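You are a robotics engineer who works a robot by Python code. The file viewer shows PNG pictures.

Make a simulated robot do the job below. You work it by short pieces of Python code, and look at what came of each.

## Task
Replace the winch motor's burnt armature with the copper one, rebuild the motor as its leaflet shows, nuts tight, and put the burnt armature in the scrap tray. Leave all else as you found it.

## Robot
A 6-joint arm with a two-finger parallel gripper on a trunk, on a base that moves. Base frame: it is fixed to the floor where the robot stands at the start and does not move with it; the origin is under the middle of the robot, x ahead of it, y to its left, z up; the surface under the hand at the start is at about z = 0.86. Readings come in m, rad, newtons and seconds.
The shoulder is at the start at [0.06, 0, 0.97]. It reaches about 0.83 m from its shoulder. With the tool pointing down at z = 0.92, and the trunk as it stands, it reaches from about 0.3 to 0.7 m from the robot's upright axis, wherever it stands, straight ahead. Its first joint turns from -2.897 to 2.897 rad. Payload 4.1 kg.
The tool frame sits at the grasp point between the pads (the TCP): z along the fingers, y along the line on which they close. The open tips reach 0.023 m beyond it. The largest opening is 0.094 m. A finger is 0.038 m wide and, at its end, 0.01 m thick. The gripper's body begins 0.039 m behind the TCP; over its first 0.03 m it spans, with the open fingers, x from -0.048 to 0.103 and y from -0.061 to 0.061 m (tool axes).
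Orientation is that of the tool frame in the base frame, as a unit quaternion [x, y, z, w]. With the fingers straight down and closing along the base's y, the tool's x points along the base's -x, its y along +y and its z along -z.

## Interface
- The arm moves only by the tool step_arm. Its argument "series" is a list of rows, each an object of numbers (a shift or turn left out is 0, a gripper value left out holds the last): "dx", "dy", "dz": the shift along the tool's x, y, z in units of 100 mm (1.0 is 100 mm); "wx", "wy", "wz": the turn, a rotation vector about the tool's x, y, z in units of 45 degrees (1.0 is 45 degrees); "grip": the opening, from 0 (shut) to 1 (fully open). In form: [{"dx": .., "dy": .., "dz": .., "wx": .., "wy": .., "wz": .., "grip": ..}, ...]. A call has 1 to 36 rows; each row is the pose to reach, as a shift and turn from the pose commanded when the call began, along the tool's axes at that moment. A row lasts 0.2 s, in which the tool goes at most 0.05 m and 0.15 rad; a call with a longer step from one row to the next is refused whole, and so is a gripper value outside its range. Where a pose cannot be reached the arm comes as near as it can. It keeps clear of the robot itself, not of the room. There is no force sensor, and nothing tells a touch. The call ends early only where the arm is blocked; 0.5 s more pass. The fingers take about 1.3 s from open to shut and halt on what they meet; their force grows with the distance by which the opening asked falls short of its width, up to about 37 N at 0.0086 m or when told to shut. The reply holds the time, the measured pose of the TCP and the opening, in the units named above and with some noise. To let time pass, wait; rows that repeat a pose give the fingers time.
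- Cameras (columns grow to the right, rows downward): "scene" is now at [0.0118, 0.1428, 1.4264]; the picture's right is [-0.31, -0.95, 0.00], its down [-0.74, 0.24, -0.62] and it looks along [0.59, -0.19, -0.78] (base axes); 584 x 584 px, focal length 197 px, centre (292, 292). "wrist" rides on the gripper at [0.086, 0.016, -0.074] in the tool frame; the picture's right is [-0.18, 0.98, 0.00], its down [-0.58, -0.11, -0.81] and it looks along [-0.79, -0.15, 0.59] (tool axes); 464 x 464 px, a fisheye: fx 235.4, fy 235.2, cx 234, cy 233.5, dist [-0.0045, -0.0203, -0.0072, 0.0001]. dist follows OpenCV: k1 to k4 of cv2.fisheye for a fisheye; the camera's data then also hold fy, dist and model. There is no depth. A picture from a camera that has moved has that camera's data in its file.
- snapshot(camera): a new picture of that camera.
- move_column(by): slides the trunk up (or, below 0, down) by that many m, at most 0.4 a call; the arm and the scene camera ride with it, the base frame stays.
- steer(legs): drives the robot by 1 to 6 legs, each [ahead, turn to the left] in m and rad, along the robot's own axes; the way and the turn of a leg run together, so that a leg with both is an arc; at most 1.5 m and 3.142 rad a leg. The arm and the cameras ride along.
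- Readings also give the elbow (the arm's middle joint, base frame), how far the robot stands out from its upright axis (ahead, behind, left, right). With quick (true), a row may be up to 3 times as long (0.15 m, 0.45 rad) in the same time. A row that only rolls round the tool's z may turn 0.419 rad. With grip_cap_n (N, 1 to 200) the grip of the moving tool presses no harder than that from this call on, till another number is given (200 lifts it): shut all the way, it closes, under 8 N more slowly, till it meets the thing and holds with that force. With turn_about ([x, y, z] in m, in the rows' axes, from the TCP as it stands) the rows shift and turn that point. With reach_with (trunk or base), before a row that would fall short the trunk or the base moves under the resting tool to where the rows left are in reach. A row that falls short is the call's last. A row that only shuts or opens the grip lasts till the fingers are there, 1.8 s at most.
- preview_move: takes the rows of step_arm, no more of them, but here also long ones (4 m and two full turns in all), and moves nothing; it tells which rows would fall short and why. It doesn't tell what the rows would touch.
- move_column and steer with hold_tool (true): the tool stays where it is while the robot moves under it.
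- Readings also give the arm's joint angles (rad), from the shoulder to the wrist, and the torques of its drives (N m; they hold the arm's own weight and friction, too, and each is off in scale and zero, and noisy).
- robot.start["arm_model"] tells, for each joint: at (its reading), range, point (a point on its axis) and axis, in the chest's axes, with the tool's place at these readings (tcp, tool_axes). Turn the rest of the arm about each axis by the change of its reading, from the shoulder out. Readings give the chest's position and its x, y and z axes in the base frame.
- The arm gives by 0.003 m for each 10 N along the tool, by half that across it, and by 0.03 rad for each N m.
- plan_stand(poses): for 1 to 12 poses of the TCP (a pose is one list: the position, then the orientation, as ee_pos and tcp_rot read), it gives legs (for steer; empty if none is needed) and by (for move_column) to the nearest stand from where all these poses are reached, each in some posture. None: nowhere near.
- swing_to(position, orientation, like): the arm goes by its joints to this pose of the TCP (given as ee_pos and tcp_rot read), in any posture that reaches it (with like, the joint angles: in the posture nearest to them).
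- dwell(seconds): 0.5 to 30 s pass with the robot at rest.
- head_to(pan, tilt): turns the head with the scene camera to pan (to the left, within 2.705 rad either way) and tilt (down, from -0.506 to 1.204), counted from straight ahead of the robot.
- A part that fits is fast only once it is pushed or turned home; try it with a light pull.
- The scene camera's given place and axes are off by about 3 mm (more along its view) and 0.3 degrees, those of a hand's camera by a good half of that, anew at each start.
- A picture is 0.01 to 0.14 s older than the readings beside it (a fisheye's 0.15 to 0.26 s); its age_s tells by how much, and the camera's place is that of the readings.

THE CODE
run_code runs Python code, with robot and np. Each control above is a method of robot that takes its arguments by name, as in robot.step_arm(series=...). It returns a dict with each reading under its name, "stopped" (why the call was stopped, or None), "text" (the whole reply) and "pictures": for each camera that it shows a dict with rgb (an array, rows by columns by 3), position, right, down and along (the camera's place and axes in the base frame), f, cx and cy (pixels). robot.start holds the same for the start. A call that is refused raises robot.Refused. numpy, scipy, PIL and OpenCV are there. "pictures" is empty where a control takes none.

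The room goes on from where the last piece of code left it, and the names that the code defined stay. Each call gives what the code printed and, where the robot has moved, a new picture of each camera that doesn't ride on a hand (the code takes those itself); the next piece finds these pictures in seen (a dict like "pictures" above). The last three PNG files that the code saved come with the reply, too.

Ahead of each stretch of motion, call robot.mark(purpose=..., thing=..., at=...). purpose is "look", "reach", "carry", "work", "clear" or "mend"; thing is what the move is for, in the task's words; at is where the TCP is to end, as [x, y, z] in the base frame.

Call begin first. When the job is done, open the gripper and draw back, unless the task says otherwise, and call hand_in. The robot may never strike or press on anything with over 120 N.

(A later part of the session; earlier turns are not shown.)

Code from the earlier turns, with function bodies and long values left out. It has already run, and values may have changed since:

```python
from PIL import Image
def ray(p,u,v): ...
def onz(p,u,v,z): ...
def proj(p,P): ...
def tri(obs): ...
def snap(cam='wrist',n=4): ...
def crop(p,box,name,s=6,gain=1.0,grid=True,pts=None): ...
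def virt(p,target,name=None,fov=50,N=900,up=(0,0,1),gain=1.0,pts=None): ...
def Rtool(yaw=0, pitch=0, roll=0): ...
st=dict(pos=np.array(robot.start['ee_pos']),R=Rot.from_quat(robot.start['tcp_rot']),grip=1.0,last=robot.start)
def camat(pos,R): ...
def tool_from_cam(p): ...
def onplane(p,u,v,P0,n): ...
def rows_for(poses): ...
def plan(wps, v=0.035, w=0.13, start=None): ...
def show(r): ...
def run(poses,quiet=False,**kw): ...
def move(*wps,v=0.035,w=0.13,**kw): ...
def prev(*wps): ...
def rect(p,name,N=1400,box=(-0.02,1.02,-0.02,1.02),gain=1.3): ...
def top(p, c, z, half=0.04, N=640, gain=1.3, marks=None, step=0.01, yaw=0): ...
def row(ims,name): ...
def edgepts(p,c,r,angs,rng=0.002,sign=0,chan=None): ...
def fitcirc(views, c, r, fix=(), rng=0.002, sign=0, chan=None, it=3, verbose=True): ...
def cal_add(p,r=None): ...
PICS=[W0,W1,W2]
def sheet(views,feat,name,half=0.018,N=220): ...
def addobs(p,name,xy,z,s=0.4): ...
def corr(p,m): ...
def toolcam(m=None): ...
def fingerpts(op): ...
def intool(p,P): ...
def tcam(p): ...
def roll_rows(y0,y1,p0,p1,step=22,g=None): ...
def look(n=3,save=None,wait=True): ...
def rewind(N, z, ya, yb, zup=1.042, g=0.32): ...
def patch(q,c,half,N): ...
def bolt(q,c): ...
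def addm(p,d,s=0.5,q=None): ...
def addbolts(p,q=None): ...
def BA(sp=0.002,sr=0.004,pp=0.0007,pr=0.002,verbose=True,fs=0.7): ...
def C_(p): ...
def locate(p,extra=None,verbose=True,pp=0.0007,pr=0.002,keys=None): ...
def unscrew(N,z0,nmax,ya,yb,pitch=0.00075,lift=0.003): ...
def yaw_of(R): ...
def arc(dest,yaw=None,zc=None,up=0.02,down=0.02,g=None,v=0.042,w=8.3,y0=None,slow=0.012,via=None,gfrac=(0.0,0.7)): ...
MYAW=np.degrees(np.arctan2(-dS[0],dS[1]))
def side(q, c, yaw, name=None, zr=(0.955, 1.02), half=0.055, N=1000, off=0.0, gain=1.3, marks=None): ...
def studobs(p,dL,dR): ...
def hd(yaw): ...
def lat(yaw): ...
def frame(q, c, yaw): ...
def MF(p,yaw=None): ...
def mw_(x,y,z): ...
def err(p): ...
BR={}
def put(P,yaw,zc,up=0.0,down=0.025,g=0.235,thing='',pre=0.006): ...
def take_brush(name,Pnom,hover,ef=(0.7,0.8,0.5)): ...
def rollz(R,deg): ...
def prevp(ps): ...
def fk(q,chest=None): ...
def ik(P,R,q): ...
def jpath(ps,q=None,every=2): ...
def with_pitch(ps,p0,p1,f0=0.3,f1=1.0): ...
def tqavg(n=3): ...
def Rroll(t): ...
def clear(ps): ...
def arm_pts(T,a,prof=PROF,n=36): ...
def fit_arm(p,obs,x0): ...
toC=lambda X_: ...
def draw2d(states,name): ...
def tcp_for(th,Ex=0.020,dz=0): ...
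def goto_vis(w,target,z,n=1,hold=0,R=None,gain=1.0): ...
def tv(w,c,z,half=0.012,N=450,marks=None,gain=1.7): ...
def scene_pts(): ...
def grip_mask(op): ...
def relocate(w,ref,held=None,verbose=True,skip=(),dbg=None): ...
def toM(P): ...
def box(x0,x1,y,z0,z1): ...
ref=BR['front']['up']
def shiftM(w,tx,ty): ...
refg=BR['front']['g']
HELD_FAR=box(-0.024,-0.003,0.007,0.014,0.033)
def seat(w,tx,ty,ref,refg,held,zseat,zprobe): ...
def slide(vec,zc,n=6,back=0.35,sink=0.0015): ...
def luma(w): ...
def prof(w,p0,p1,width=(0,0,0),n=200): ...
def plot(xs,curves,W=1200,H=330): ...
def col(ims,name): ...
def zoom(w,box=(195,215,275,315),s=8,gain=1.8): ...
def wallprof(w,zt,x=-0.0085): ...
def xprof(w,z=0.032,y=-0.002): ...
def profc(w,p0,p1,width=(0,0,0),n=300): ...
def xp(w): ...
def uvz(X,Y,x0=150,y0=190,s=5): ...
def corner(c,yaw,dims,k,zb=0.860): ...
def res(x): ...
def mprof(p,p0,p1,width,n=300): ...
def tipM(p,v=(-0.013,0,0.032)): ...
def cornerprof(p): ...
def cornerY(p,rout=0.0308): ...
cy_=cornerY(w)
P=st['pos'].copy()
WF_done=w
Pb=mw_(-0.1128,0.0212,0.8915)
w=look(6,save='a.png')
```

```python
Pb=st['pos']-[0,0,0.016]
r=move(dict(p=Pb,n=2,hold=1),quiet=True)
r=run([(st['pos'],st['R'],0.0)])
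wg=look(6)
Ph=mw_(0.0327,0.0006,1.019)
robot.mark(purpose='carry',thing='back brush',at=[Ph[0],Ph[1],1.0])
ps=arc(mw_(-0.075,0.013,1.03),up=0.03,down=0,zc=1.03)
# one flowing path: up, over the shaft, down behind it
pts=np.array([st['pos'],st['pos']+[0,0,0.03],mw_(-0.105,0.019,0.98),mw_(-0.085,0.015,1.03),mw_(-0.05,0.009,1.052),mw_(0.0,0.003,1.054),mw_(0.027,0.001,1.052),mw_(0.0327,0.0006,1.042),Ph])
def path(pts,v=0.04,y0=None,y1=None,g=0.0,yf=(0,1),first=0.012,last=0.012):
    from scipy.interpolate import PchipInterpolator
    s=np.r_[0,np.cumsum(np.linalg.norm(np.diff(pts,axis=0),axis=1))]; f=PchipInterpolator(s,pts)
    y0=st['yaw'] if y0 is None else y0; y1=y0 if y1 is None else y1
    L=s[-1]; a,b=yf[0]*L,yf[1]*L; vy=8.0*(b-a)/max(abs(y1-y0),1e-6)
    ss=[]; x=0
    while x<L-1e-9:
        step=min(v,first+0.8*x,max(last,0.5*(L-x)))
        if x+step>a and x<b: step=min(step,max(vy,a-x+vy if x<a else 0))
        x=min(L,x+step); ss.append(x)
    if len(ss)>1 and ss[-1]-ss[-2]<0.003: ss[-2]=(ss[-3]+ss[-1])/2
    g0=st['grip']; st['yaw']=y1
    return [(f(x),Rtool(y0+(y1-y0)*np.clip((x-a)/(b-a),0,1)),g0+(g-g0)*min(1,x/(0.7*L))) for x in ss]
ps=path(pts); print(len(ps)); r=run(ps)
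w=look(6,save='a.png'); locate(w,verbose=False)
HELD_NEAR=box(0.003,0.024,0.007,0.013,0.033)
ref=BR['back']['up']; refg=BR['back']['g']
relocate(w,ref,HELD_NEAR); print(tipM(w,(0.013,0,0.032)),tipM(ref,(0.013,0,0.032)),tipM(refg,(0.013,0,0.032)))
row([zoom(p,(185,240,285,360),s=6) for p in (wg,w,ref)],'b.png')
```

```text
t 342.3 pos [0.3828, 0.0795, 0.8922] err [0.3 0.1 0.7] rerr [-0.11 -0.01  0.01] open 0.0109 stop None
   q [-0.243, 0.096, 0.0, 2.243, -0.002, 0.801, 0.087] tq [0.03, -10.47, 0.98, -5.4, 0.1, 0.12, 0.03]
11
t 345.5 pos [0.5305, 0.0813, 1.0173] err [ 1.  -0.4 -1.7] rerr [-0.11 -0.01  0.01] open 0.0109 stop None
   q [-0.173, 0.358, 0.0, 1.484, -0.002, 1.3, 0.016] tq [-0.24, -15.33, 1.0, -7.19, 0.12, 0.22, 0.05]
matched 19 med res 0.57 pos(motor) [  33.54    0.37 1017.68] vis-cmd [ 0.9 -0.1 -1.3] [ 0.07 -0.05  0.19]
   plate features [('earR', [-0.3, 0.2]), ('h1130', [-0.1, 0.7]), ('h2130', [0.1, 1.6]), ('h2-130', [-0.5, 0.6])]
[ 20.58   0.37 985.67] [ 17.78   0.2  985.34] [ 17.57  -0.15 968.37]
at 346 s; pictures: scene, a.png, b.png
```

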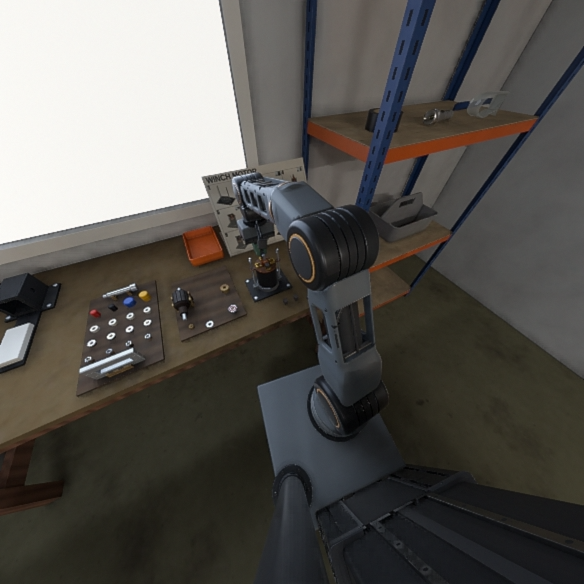

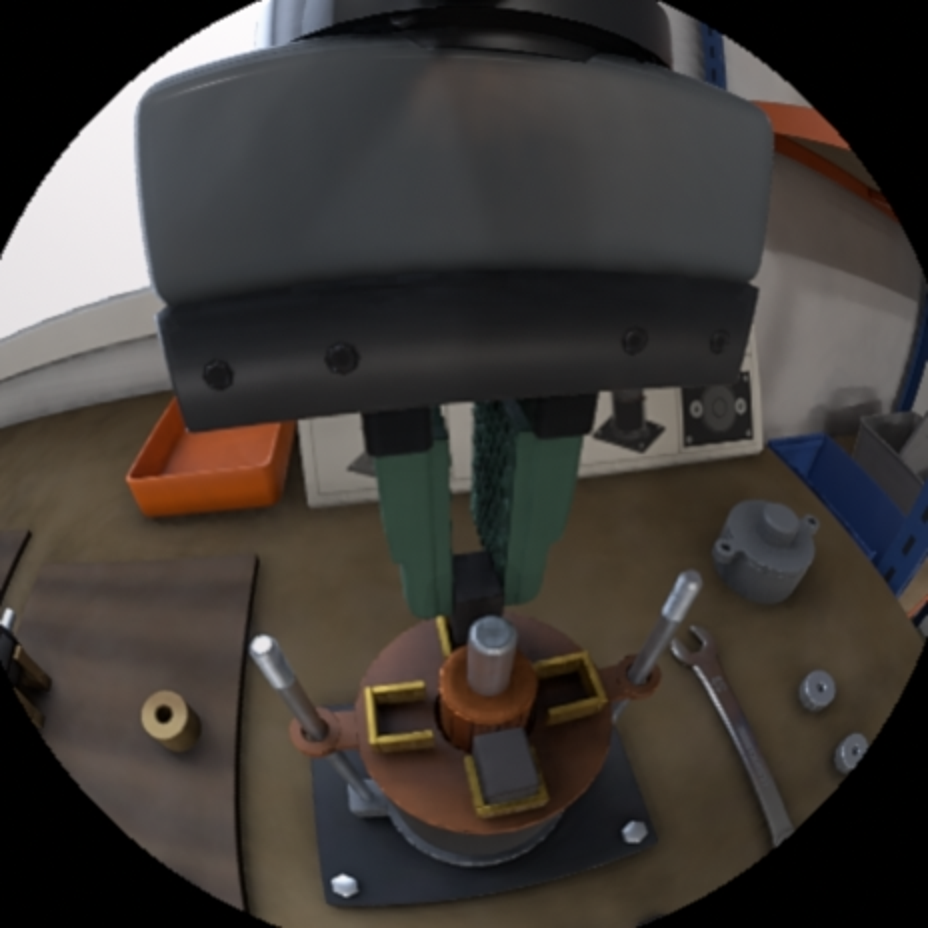

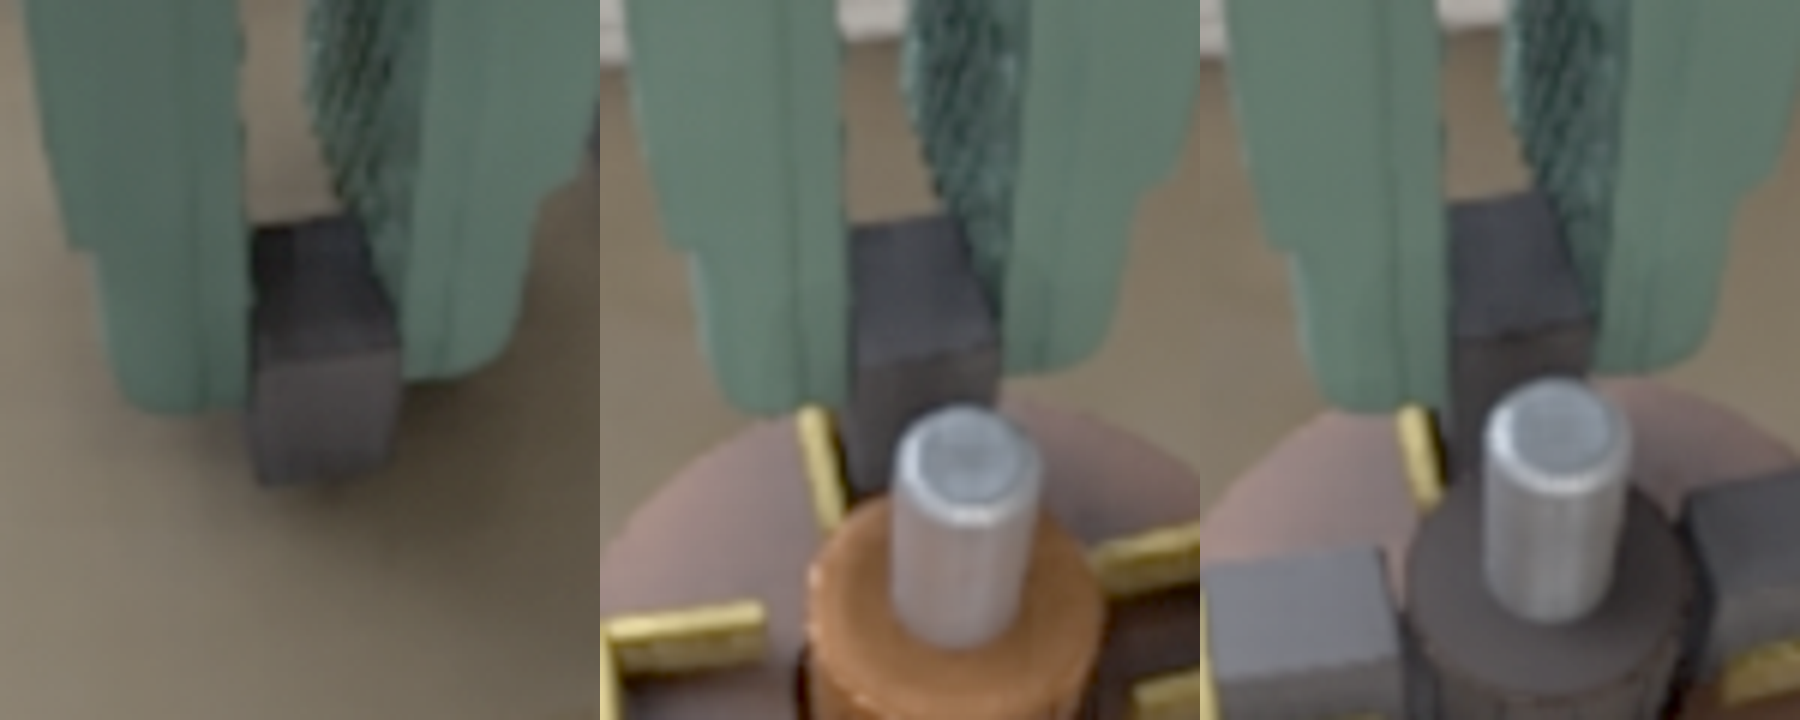

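```python
wb1=w
def peak(xs,c,lo,hi):
    m=(xs>lo)&(xs<hi); x=xs[m]; v=c[m]; i=v.argmax(); th=v[i]-0.4*(v[i]-max(v[0],v[-1])); k=v>th; return float((x[k]*(v[k]-th)).sum()/(v[k]-th).sum())
yy=np.linspace(2,14,200)
def lwall(p,x=0.012): z=p['vis'][0][2]-0.9753; return prof(p,(x,0.002,z),(x,0.014,z),(0.003,0,0))
xx=np.linspace(-5,40,300)
def bx(p): return prof(p,(-0.005,0.0,0.015),(0.040,0.0,0.015),(0,0.002,0),n=300)
col([plot(yy,[(n,lwall(p)) for n,p in (('ref',ref),('now',w))]),plot(xx,[(n,bx(p)) for n,p in (('ref',ref),('now',w),('g',wg))])],'b.png')
print([round(peak(yy,lwall(p),5,10.5),2) for p in (ref,w)])
row([top(MF(p),(0,0.0),0.9753,0.04,800,gain=1.6,step=0.005) for p in (w,ref)],'a.png')
row([tv(wg,(0.014,0),0.0147,0.016,600,gain=2.2),tv(wg,(0.014,0),0.0317,0.016,600,gain=2.2),top(MF(w),(0,0.0),0.9847,0.02,600,gain=1.6,step=0.002)],'c.png')
```

```text
[7.85, 7.82]
at 346 s; pictures: b.png, a.png, c.png
```

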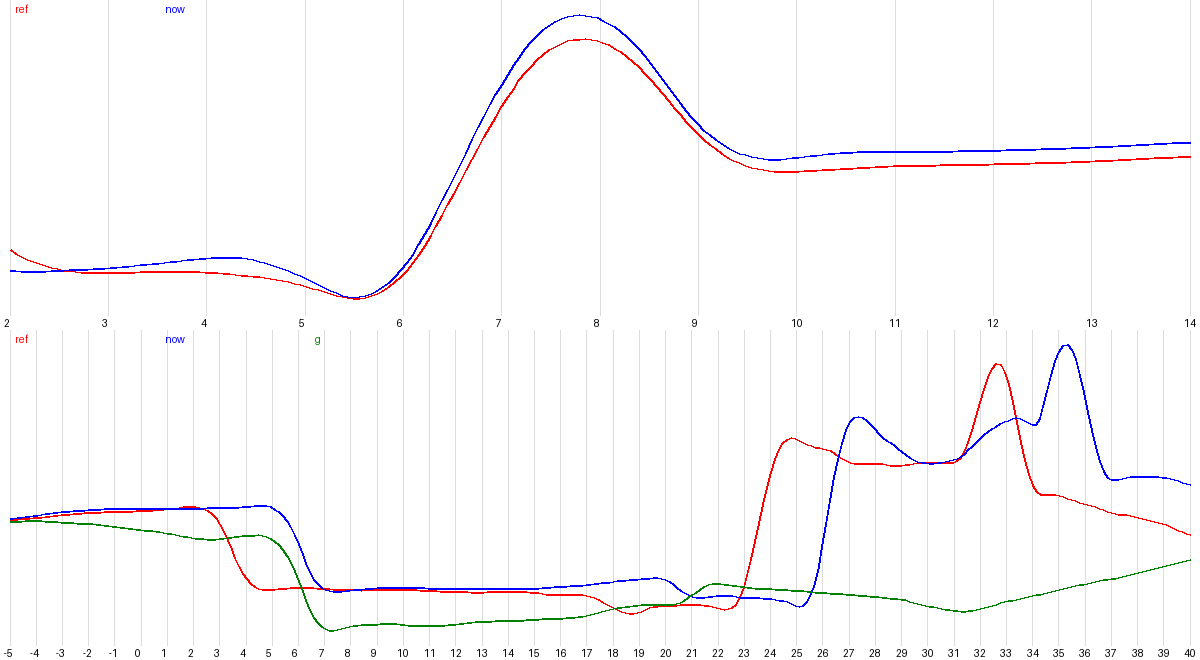

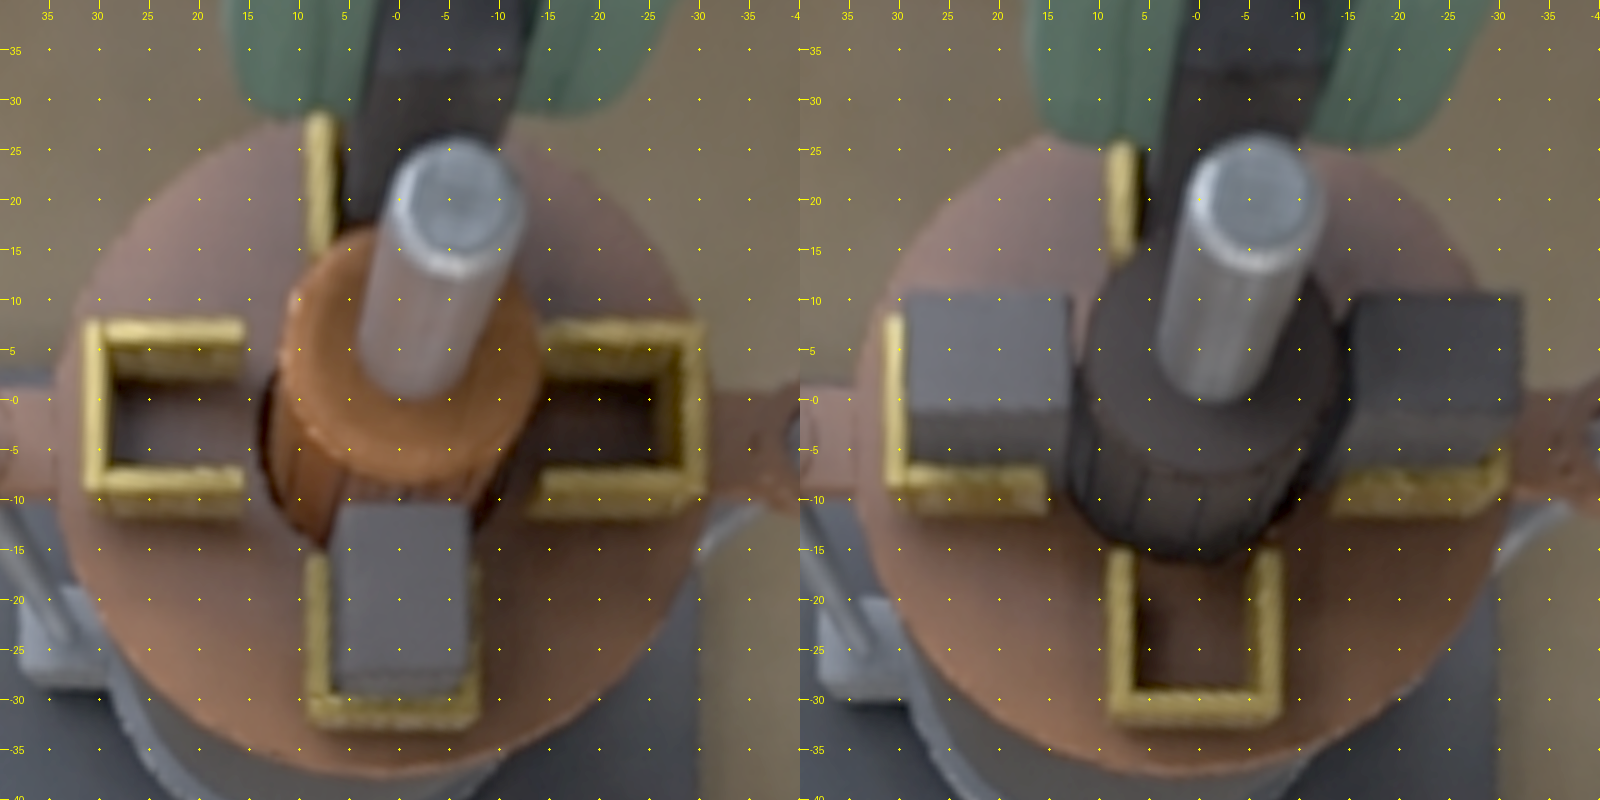

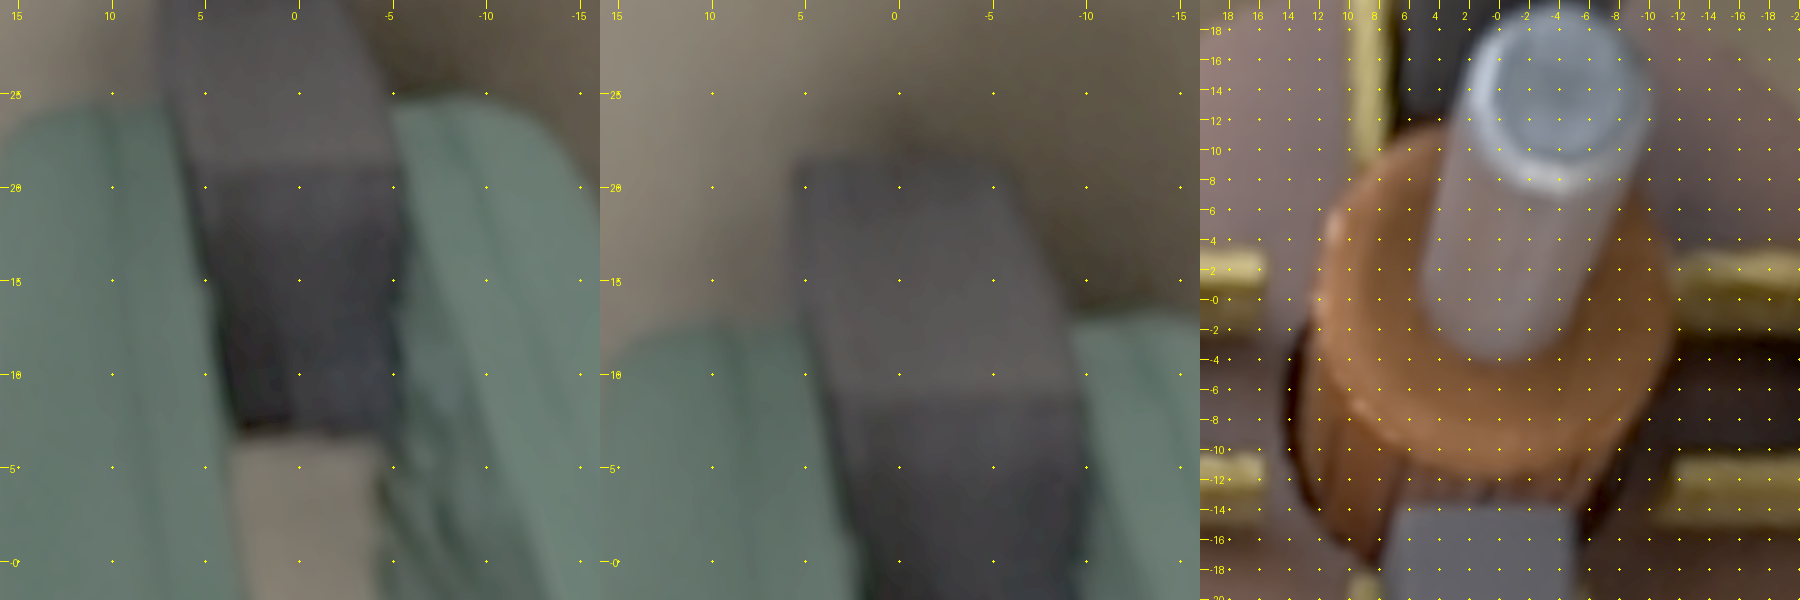

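```python
P=st['pos']+0.0007*hd(MYAW)+0.0002*lat(MYAW)
r=move(dict(p=[P[0],P[1],1.016],n=1),dict(p=[P[0],P[1],1.0098],n=2),quiet=True)
w=look(6); locate(w,verbose=False); relocate(w,ref,HELD_NEAR); show(st['last'])
def lw(p,x=0.018): 
    z=p['vis'][0][2]-0.9753; return prof(p,(x,0.002,z),(x,0.014,z),(0.002,0,0))
print(tipM(w,(0.01375,0,0.032)))
col([plot(yy,[(n,lw(p)) for n,p in (('ref',ref),('prev',wb1),('now',w))])],'b.png')
row([zoom(p,(185,240,285,360),s=6) for p in (w,refg)]+[tv(w,(0.016,0),w['vis'][0][2]-0.9753,0.016,700)],'a.png')
```

```text
matched 19 med res 0.56 pos(motor) [  34.37    0.13 1009.46] vis-cmd [ 1.1 -0.5 -0.3] [ 0.05 -0.01  0.17]
   plate features [('earR', [0.4, -0.3]), ('h1130', [-0.2, 0.7]), ('h2130', [-0.0, 1.6]), ('h2-130', [-0.7, 0.8])]
t 347.3 pos [0.531, 0.0811, 1.0095] err [ 0.9 -0.9 -0.3] rerr [-0.11 -0.01  0.01] open 0.0109 stop None
   q [-0.173, 0.365, 0.0, 1.497, -0.002, 1.279, 0.014] tq [0.01, -16.0, 1.0, -6.96, 0.07, 0.11, 0.01]
[ 20.63   0.12 977.46]
at 347 s; pictures: scene, b.png, a.png
```

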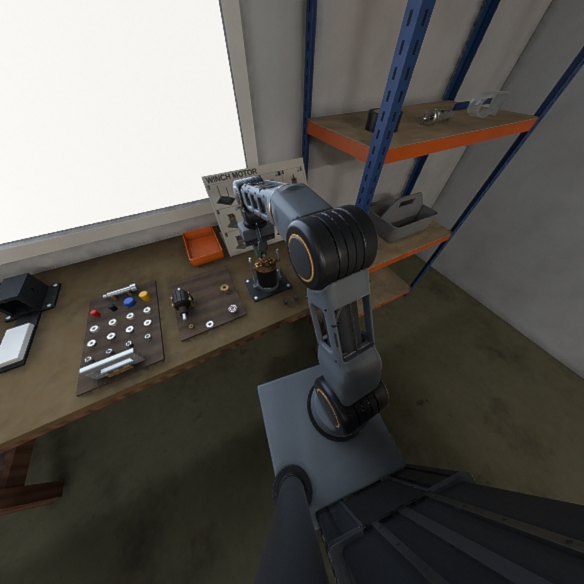

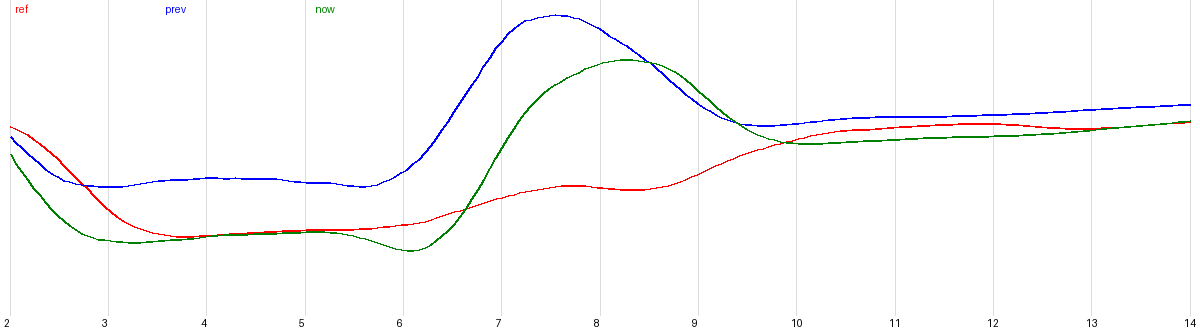

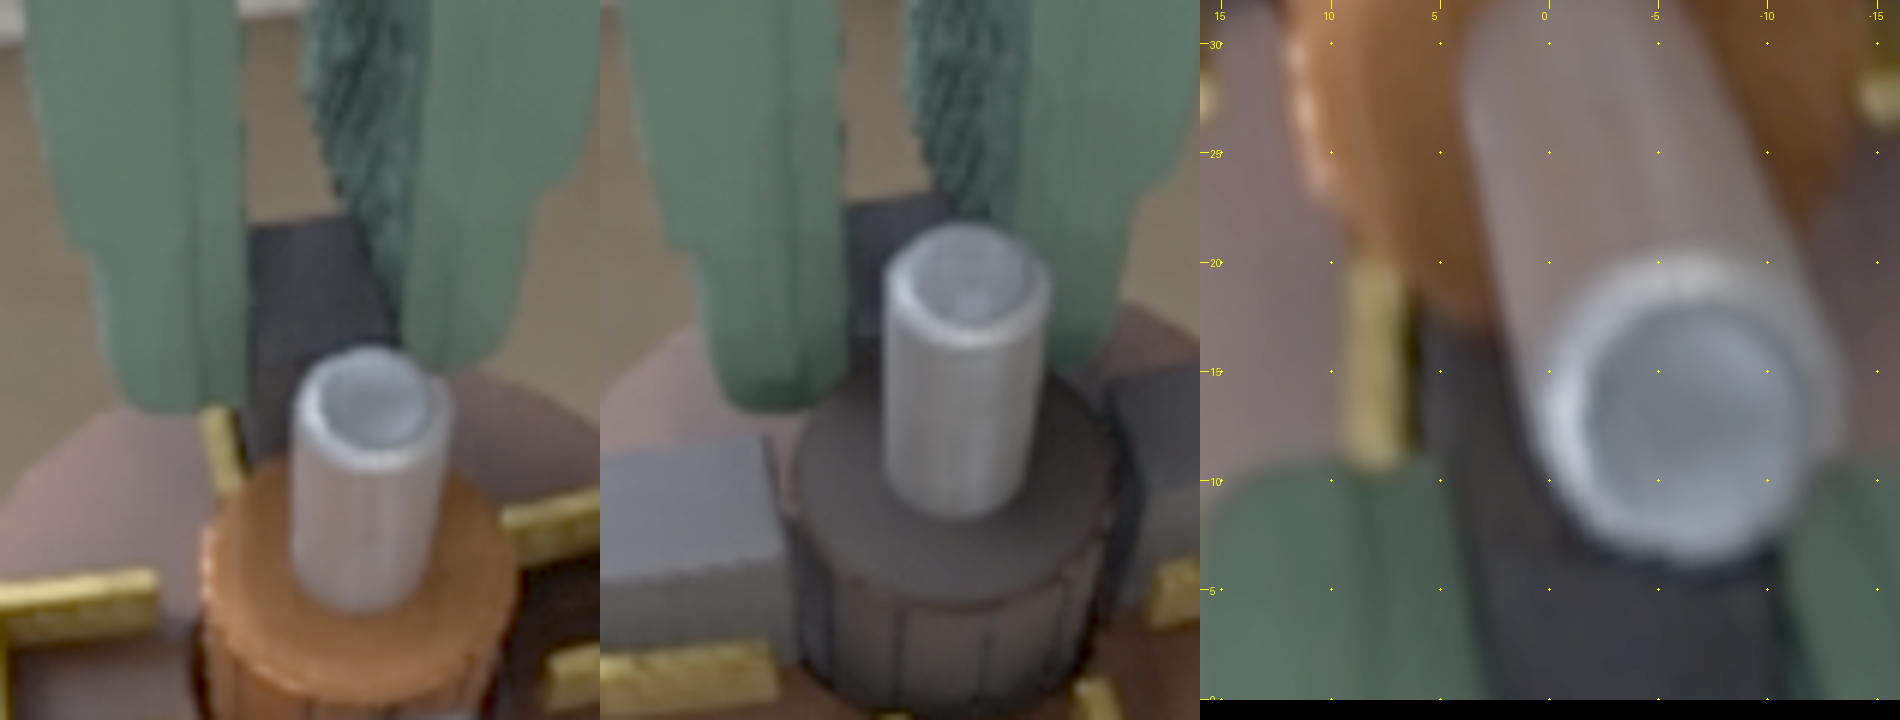

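```python
P=st['pos']-0.0004*hd(MYAW)+0.0008*lat(MYAW)
r=move(dict(p=[P[0],P[1],1.0088],n=1,hold=1),dict(p=[P[0],P[1],1.0045],v=0.0015),quiet=True)
w=look(6); locate(w,verbose=False); relocate(w,ref,HELD_NEAR); show(st['last'])
print(tipM(w,(0.01375,0,0.032)), peak(yy,lw(w,0.016),5,10.5))
ok=w['vis'][0][2]-st['pos'][2]<0.0013; print(ok)
if ok:
    robot.mark(purpose='work',thing='back brush',at=[P[0],P[1],0.999])
    r=move(dict(p=[P[0],P[1],0.9985],v=0.002,hold=1),quiet=True)
    w=look(6); locate(w,verbose=False); relocate(w,refg,HELD_NEAR); show(st['last'])
row([zoom(p,(185,240,285,360),s=6) for p in (w,refg)],'a.png')
```

```text
matched 20 med res 0.72 pos(motor) [  34.48    1.24 1004.63] vis-cmd [ 1.5 -0.1  0.1] [0.09 0.06 0.22]
   plate features [('earR', [0.5, -0.4]), ('h1130', [-0.4, 0.1]), ('h2130', [-0.1, 0.8]), ('h2-130', [-0.5, -0.1]), ('h2-115', [-1.1, 0.0])]
t 349.0 pos [0.5311, 0.083, 1.0043] err [ 1.5  0.3 -0.2] rerr [-0.11 -0.01  0.01] open 0.0109 stop None
   q [-0.175, 0.368, 0.0, 1.506, -0.002, 1.267, 0.017] tq [-0.14, -16.02, 0.98, -6.94, 0.14, 0.11, 0.04]
[ 20.7    1.24 972.64] 8.033573244391704
True
matched 21 med res 0.97 pos(motor) [ 34.31   1.12 999.85] vis-cmd [ 1.4 -0.3  1.4] [ 0.19 -0.17  0.27]
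   plate features [('earL', [-0.1, -0.0]), ('earR', [0.2, -0.2]), ('h1130', [-0.5, 0.2]), ('h2130', [-0.1, -0.0]), ('h2-130', [-0.5, 0.2]), ('h3-115', [-1.0, -0.8])]
t 350.4 pos [0.5317, 0.0827, 0.9995] err [ 2.1 -0.   1. ] rerr [-0.11 -0.01  0.01] open 0.0109 stop None
   q [-0.175, 0.374, 0.0, 1.515, -0.002, 1.253, 0.017] tq [-0.25, -14.16, 0.97, -5.6, 0.16, 0.08, 0.01]
at 350 s; pictures: scene, a.png
```

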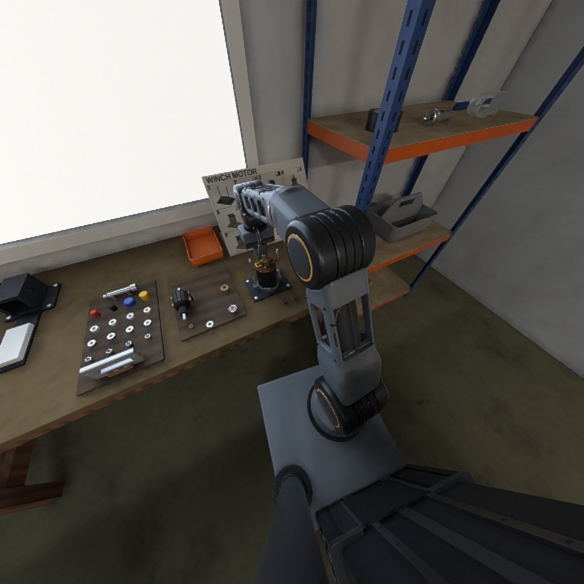

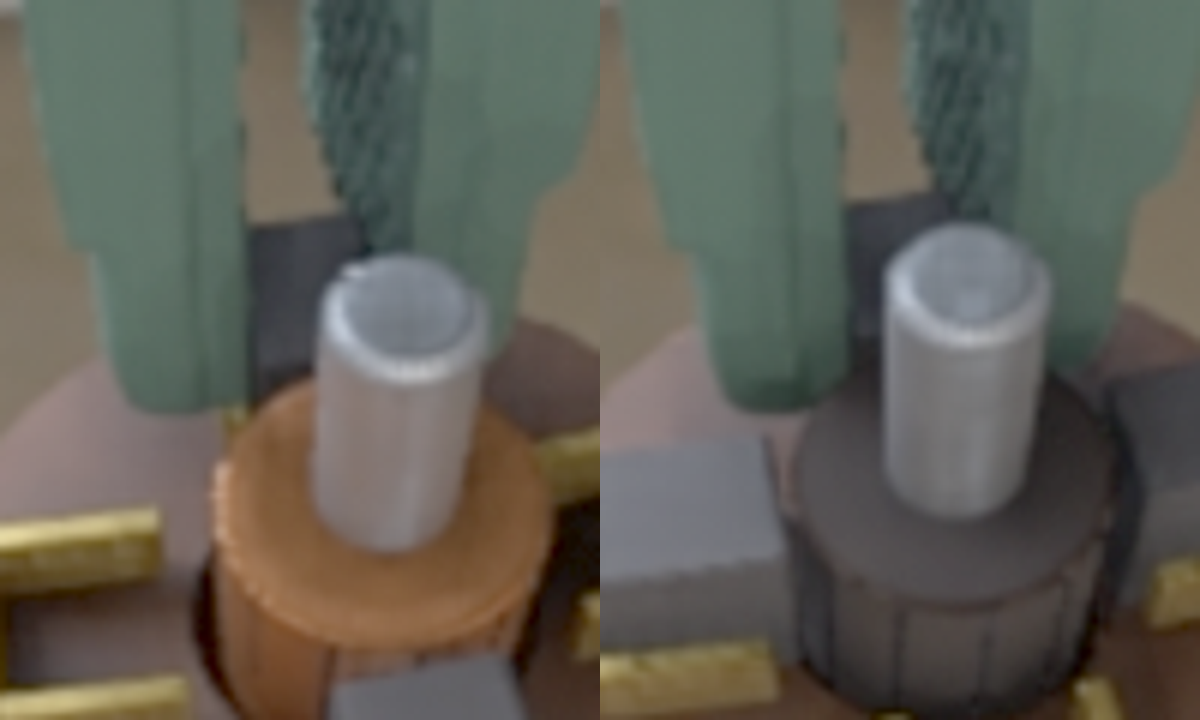

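```python
P=st['pos'].copy()
robot.mark(purpose='clear',thing='back brush',at=[P[0],P[1],1.04])
r=run([(P+[0,0,0.0015],st['R'],0.20)],quiet=True)
r=move(dict(p=[P[0],P[1],1.012],n=2,g=0.20),dict(p=[P[0]-0.002,P[1],1.036],n=1,g=0.225),quiet=True)
WB_done=look(6,save='c.png'); locate(WB_done,verbose=False); relocate(WB_done,BR['back']['hover'])
Pb=mw_(-0.1188,-0.0193,0.8915)
robot.mark(purpose='reach',thing='right brush',at=Pb.tolist())
pts=np.array([st['pos'],mw_(0.015,0,1.042),mw_(-0.03,-0.002,1.042),mw_(-0.075,-0.008,1.025),mw_(-0.108,-0.016,0.975),Pb+[0,0,0.035],Pb+[0,0,0.016]])
r=run(path(pts,g=0.225,first=0.02))
w=look(6)
row([top(MF(WB_done),(0,0.0),0.9753,0.04,800,gain=1.6,step=0.005),tv(w,(-0.012,0),w['rd']['ee_pos'][2]-0.877,0.016,800)],'b.png')
row([zoom(BR['right'][k],(185,200,285,340),s=6) for k in ('hover','g','up')],'a.png')
for k in ('hover','g','up'):
    p=BR['right'][k]; print(k,np.round(toM(p['cmd'][0])*1000,2),np.round(toM(p['vis'][0])*1000,2) if 'vis' in p else None,p['open'])
```

```text
matched 21 med res 0.55 pos(motor) [  31.1     1.69 1036.01] vis-cmd [ 0.1 -0.2  0. ] [-0.02 -0.02  0.13]
   plate features [('earL', [-0.1, 0.4]), ('h0-130', [-1.0, 0.2]), ('h0-115', [0.4, -0.3]), ('h1130', [-0.3, 0.1]), ('h2130', [-0.3, 0.1]), ('h2-130', [-0.5, 0.1])]
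t 355.5 pos [0.3829, 0.0373, 0.9103] err [-0.  -1.2  2.8] rerr [-0.11 -0.01  0.01] open 0.0208 stop None
   q [-0.117, 0.038, 0.0, 2.251, -0.003, 0.85, -0.038] tq [0.0, -9.42, 1.08, -5.56, 0.08, 0.06, 0.0]
hover [  -0.   -30.5 1040. ] [   0.07  -32.04 1038.85] 0.0216
g [  -0.32  -29.27 1000.57] [  -0.45  -29.55 1000.61] 0.0107
up [  -0.32  -29.27 1018.57] [  -0.31  -28.94 1017.98] 0.0107
at 356 s; pictures: scene, c.png, b.png, a.png
```

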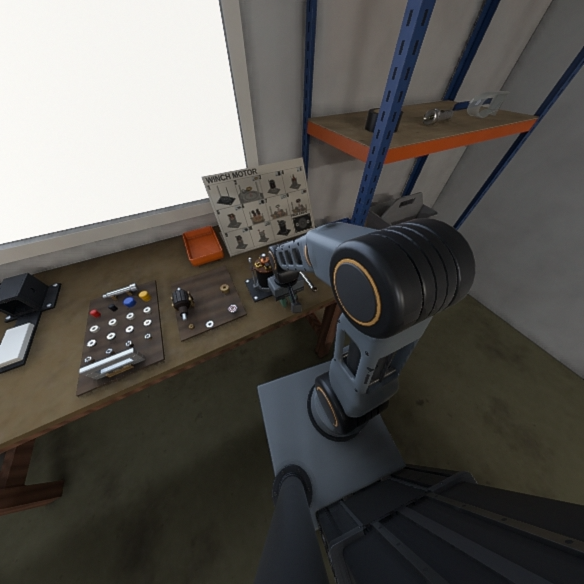

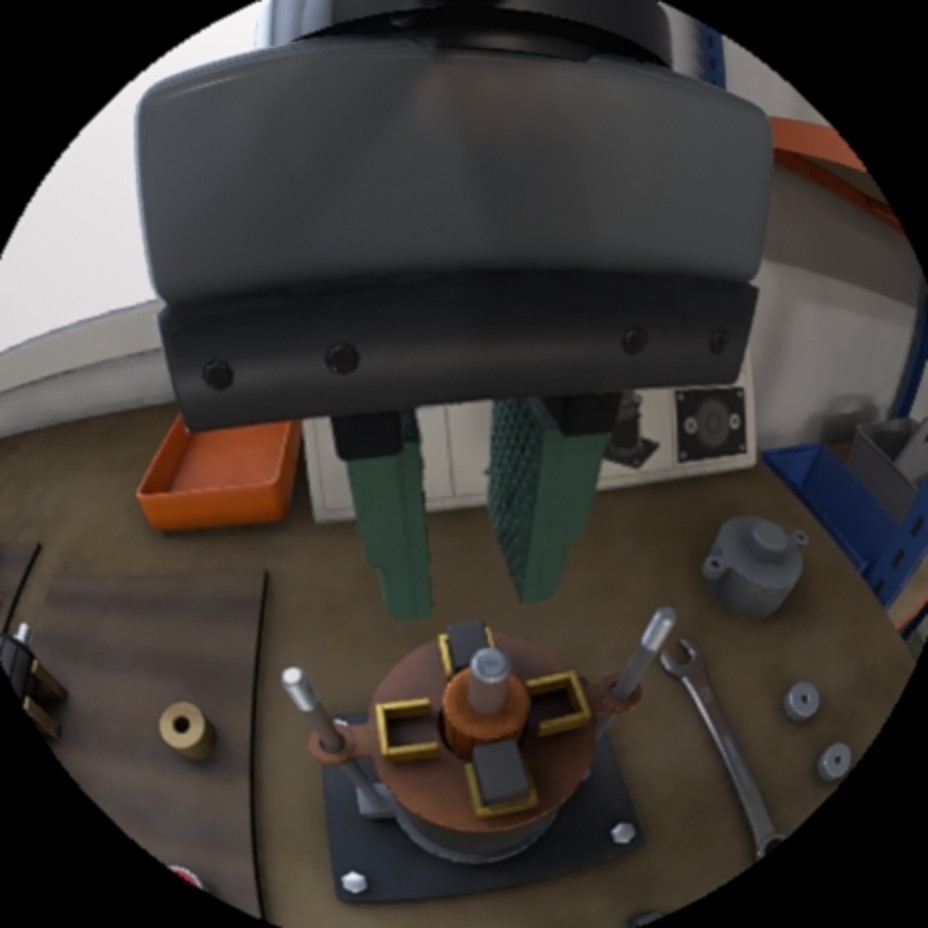

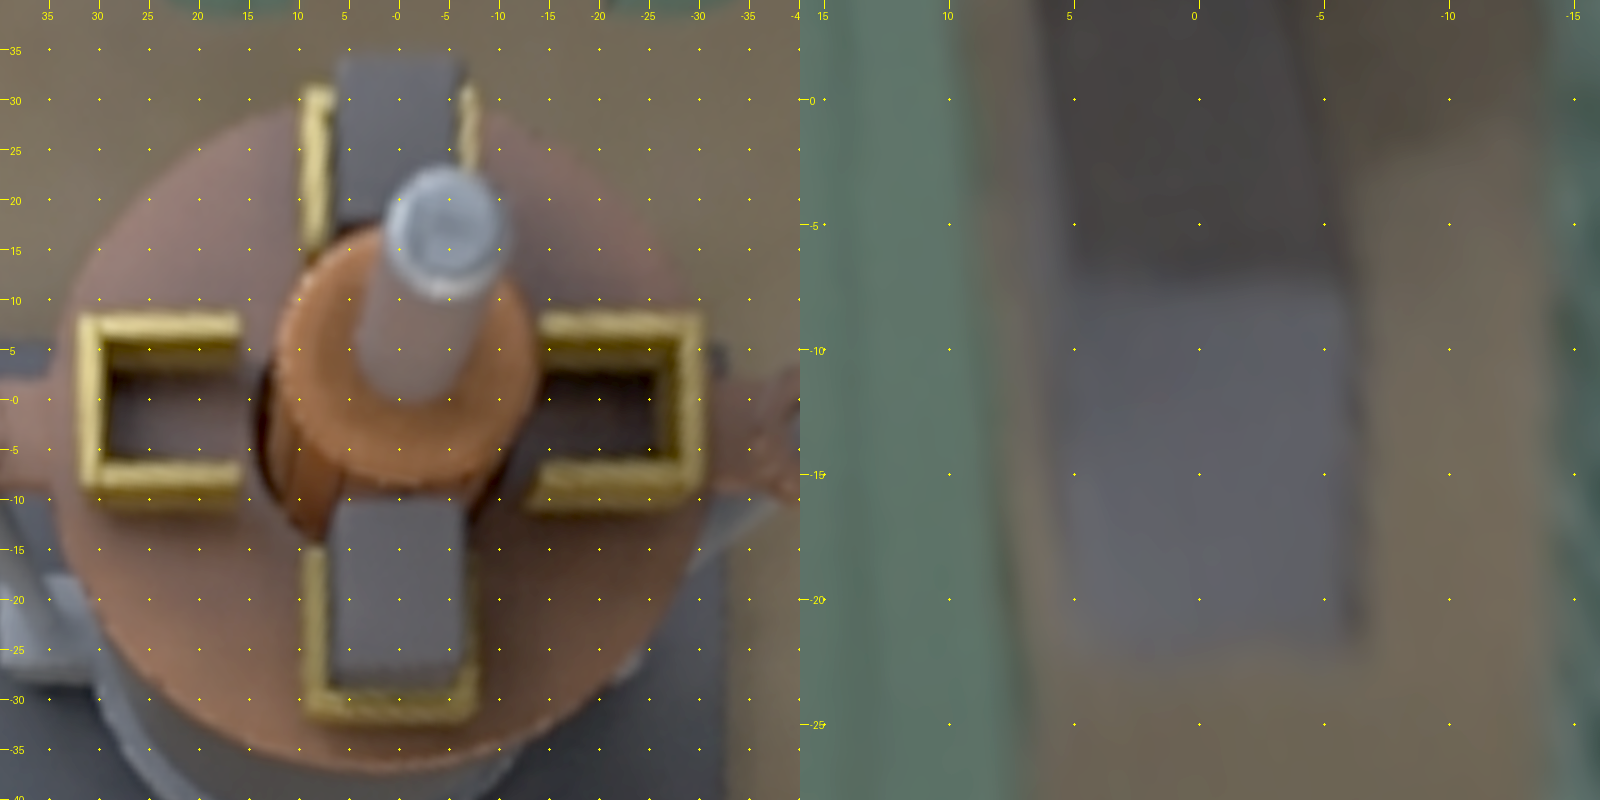

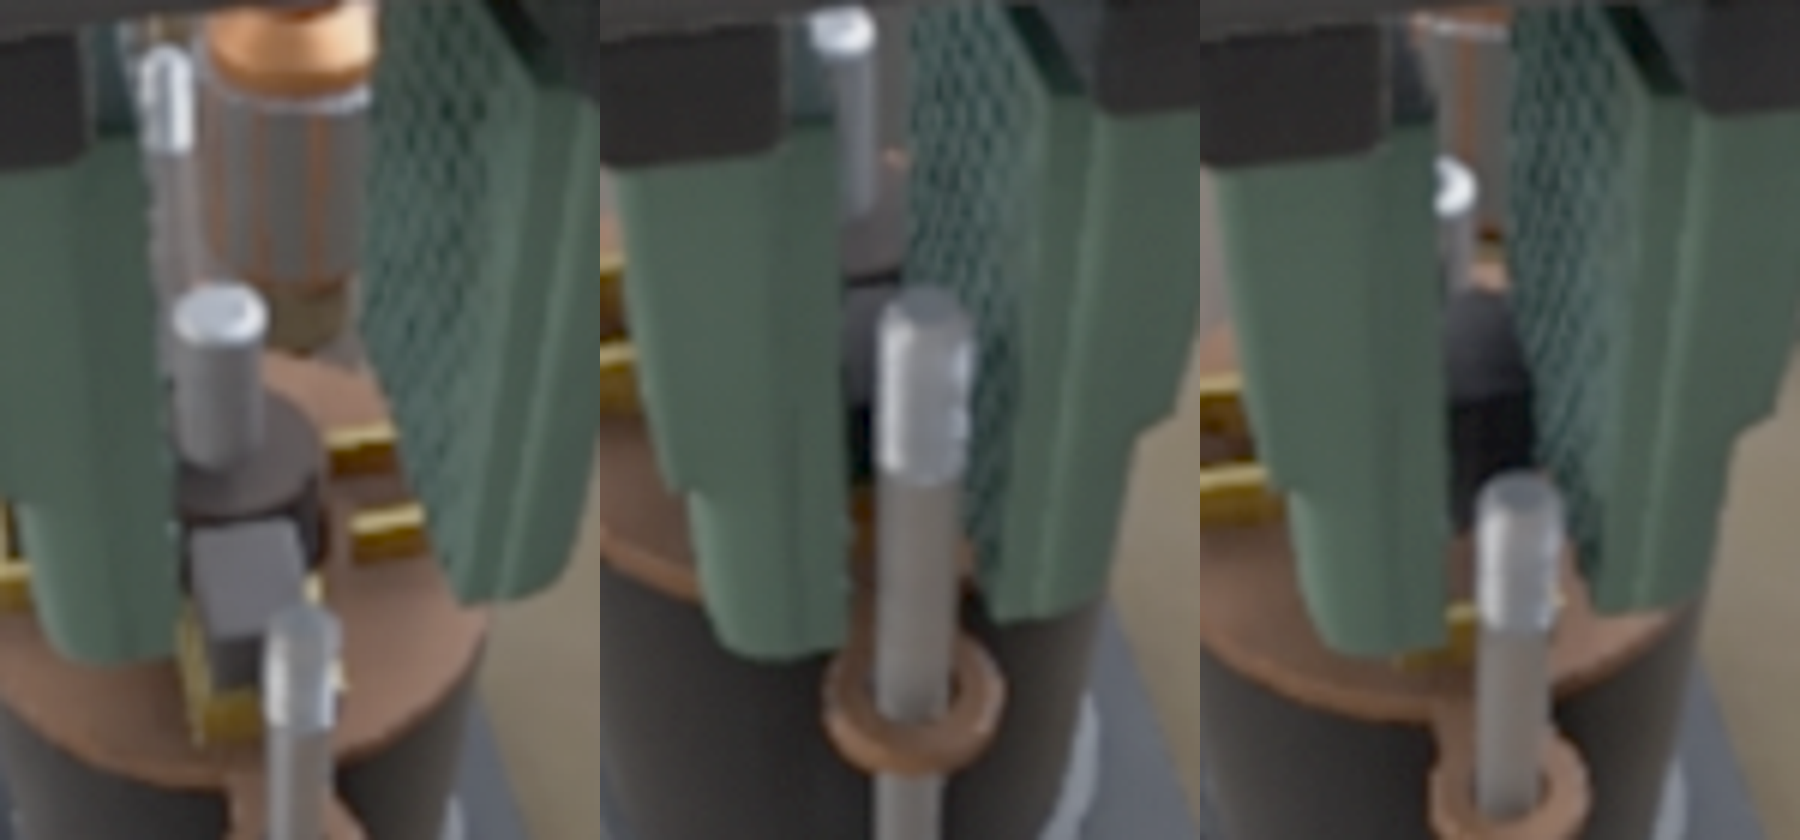

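```python
print(w['rd']['ee_pos'])
Pb=st['pos']-[0,0,0.016]+0.0009*hd(MYAW)-0.0003*lat(MYAW)
r=move(dict(p=Pb,n=2,hold=1),quiet=True)
r=run([(st['pos'],st['R'],0.0)])
wg=look(6)
Ph=mw_(-0.0006,-0.0328,1.0385)
robot.mark(purpose='carry',thing='right brush',at=[Ph[0],Ph[1],1.0])
pts=np.array([st['pos'],st['pos']+[0,0,0.03],mw_(-0.112,-0.021,0.98),mw_(-0.095,-0.024,1.03),mw_(-0.06,-0.029,1.052),mw_(-0.02,-0.032,1.054),mw_(-0.003,-0.0327,1.048),Ph])
ps=path(pts,y1=MYAW+90,yf=(0.25,0.93)); print(len(ps)); r=run(ps)
ref=BR['right']['up']; refg=BR['right']['g']
w=look(6,save='a.png'); locate(w,verbose=False)
relocate(w,BR['right']['hover'],HELD_FAR); print(tipM(w),tipM(ref),tipM(refg))
xx=np.linspace(-30,10,300)
def bxf(p): return prof(p,(-0.030,-0.002,0.0147),(0.010,0.0,0.0147),(0,0.0015,0),n=300)
plot(xx,[(n,bxf(p)) for n,p in (('front',PICS[98]),('ref',ref),('now',w),('g',wg))]).save('c.png')
row([zoom(p,(185,215,285,355),s=6) for p in (wg,w,BR['right']['hover'])],'b.png')
```

```text
[0.3829, 0.0373, 0.9105]
t 357.5 pos [0.3827, 0.0364, 0.8928] err [-1.1 -1.9  1.3] rerr [-0.11 -0.01  0.01] open 0.0109 stop None
   q [-0.115, 0.073, 0.0, 2.271, -0.003, 0.796, -0.04] tq [0.07, -9.9, 1.0, -5.46, 0.07, 0.09, 0.01]
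16
t 361.7 pos [0.5018, 0.0437, 1.0397] err [0.  0.2 1.2] rerr [-0.1   0.24 -0.18] open 0.0109 stop None
   q [-0.099, 0.243, 0.0, 1.58, -0.002, 1.325, -1.623] tq [0.42, -14.6, 0.92, -6.72, 0.07, 0.02, -0.02]
matched 17 med res 0.18 pos(motor) [  -0.43  -33.02 1039.02] vis-cmd [ 0.2 -0.2  0.5] [-0.21  0.29 -0.25]
   plate features [('earR', [0.1, -0.2]), ('h3130', [0.1, -0.1])]
[  -0.56  -20.11 1006.99] [ -0.4  -16.14 985.9 ] [ -0.53 -16.73 968.54]
at 362 s; pictures: scene, a.png, c.png, b.png
```

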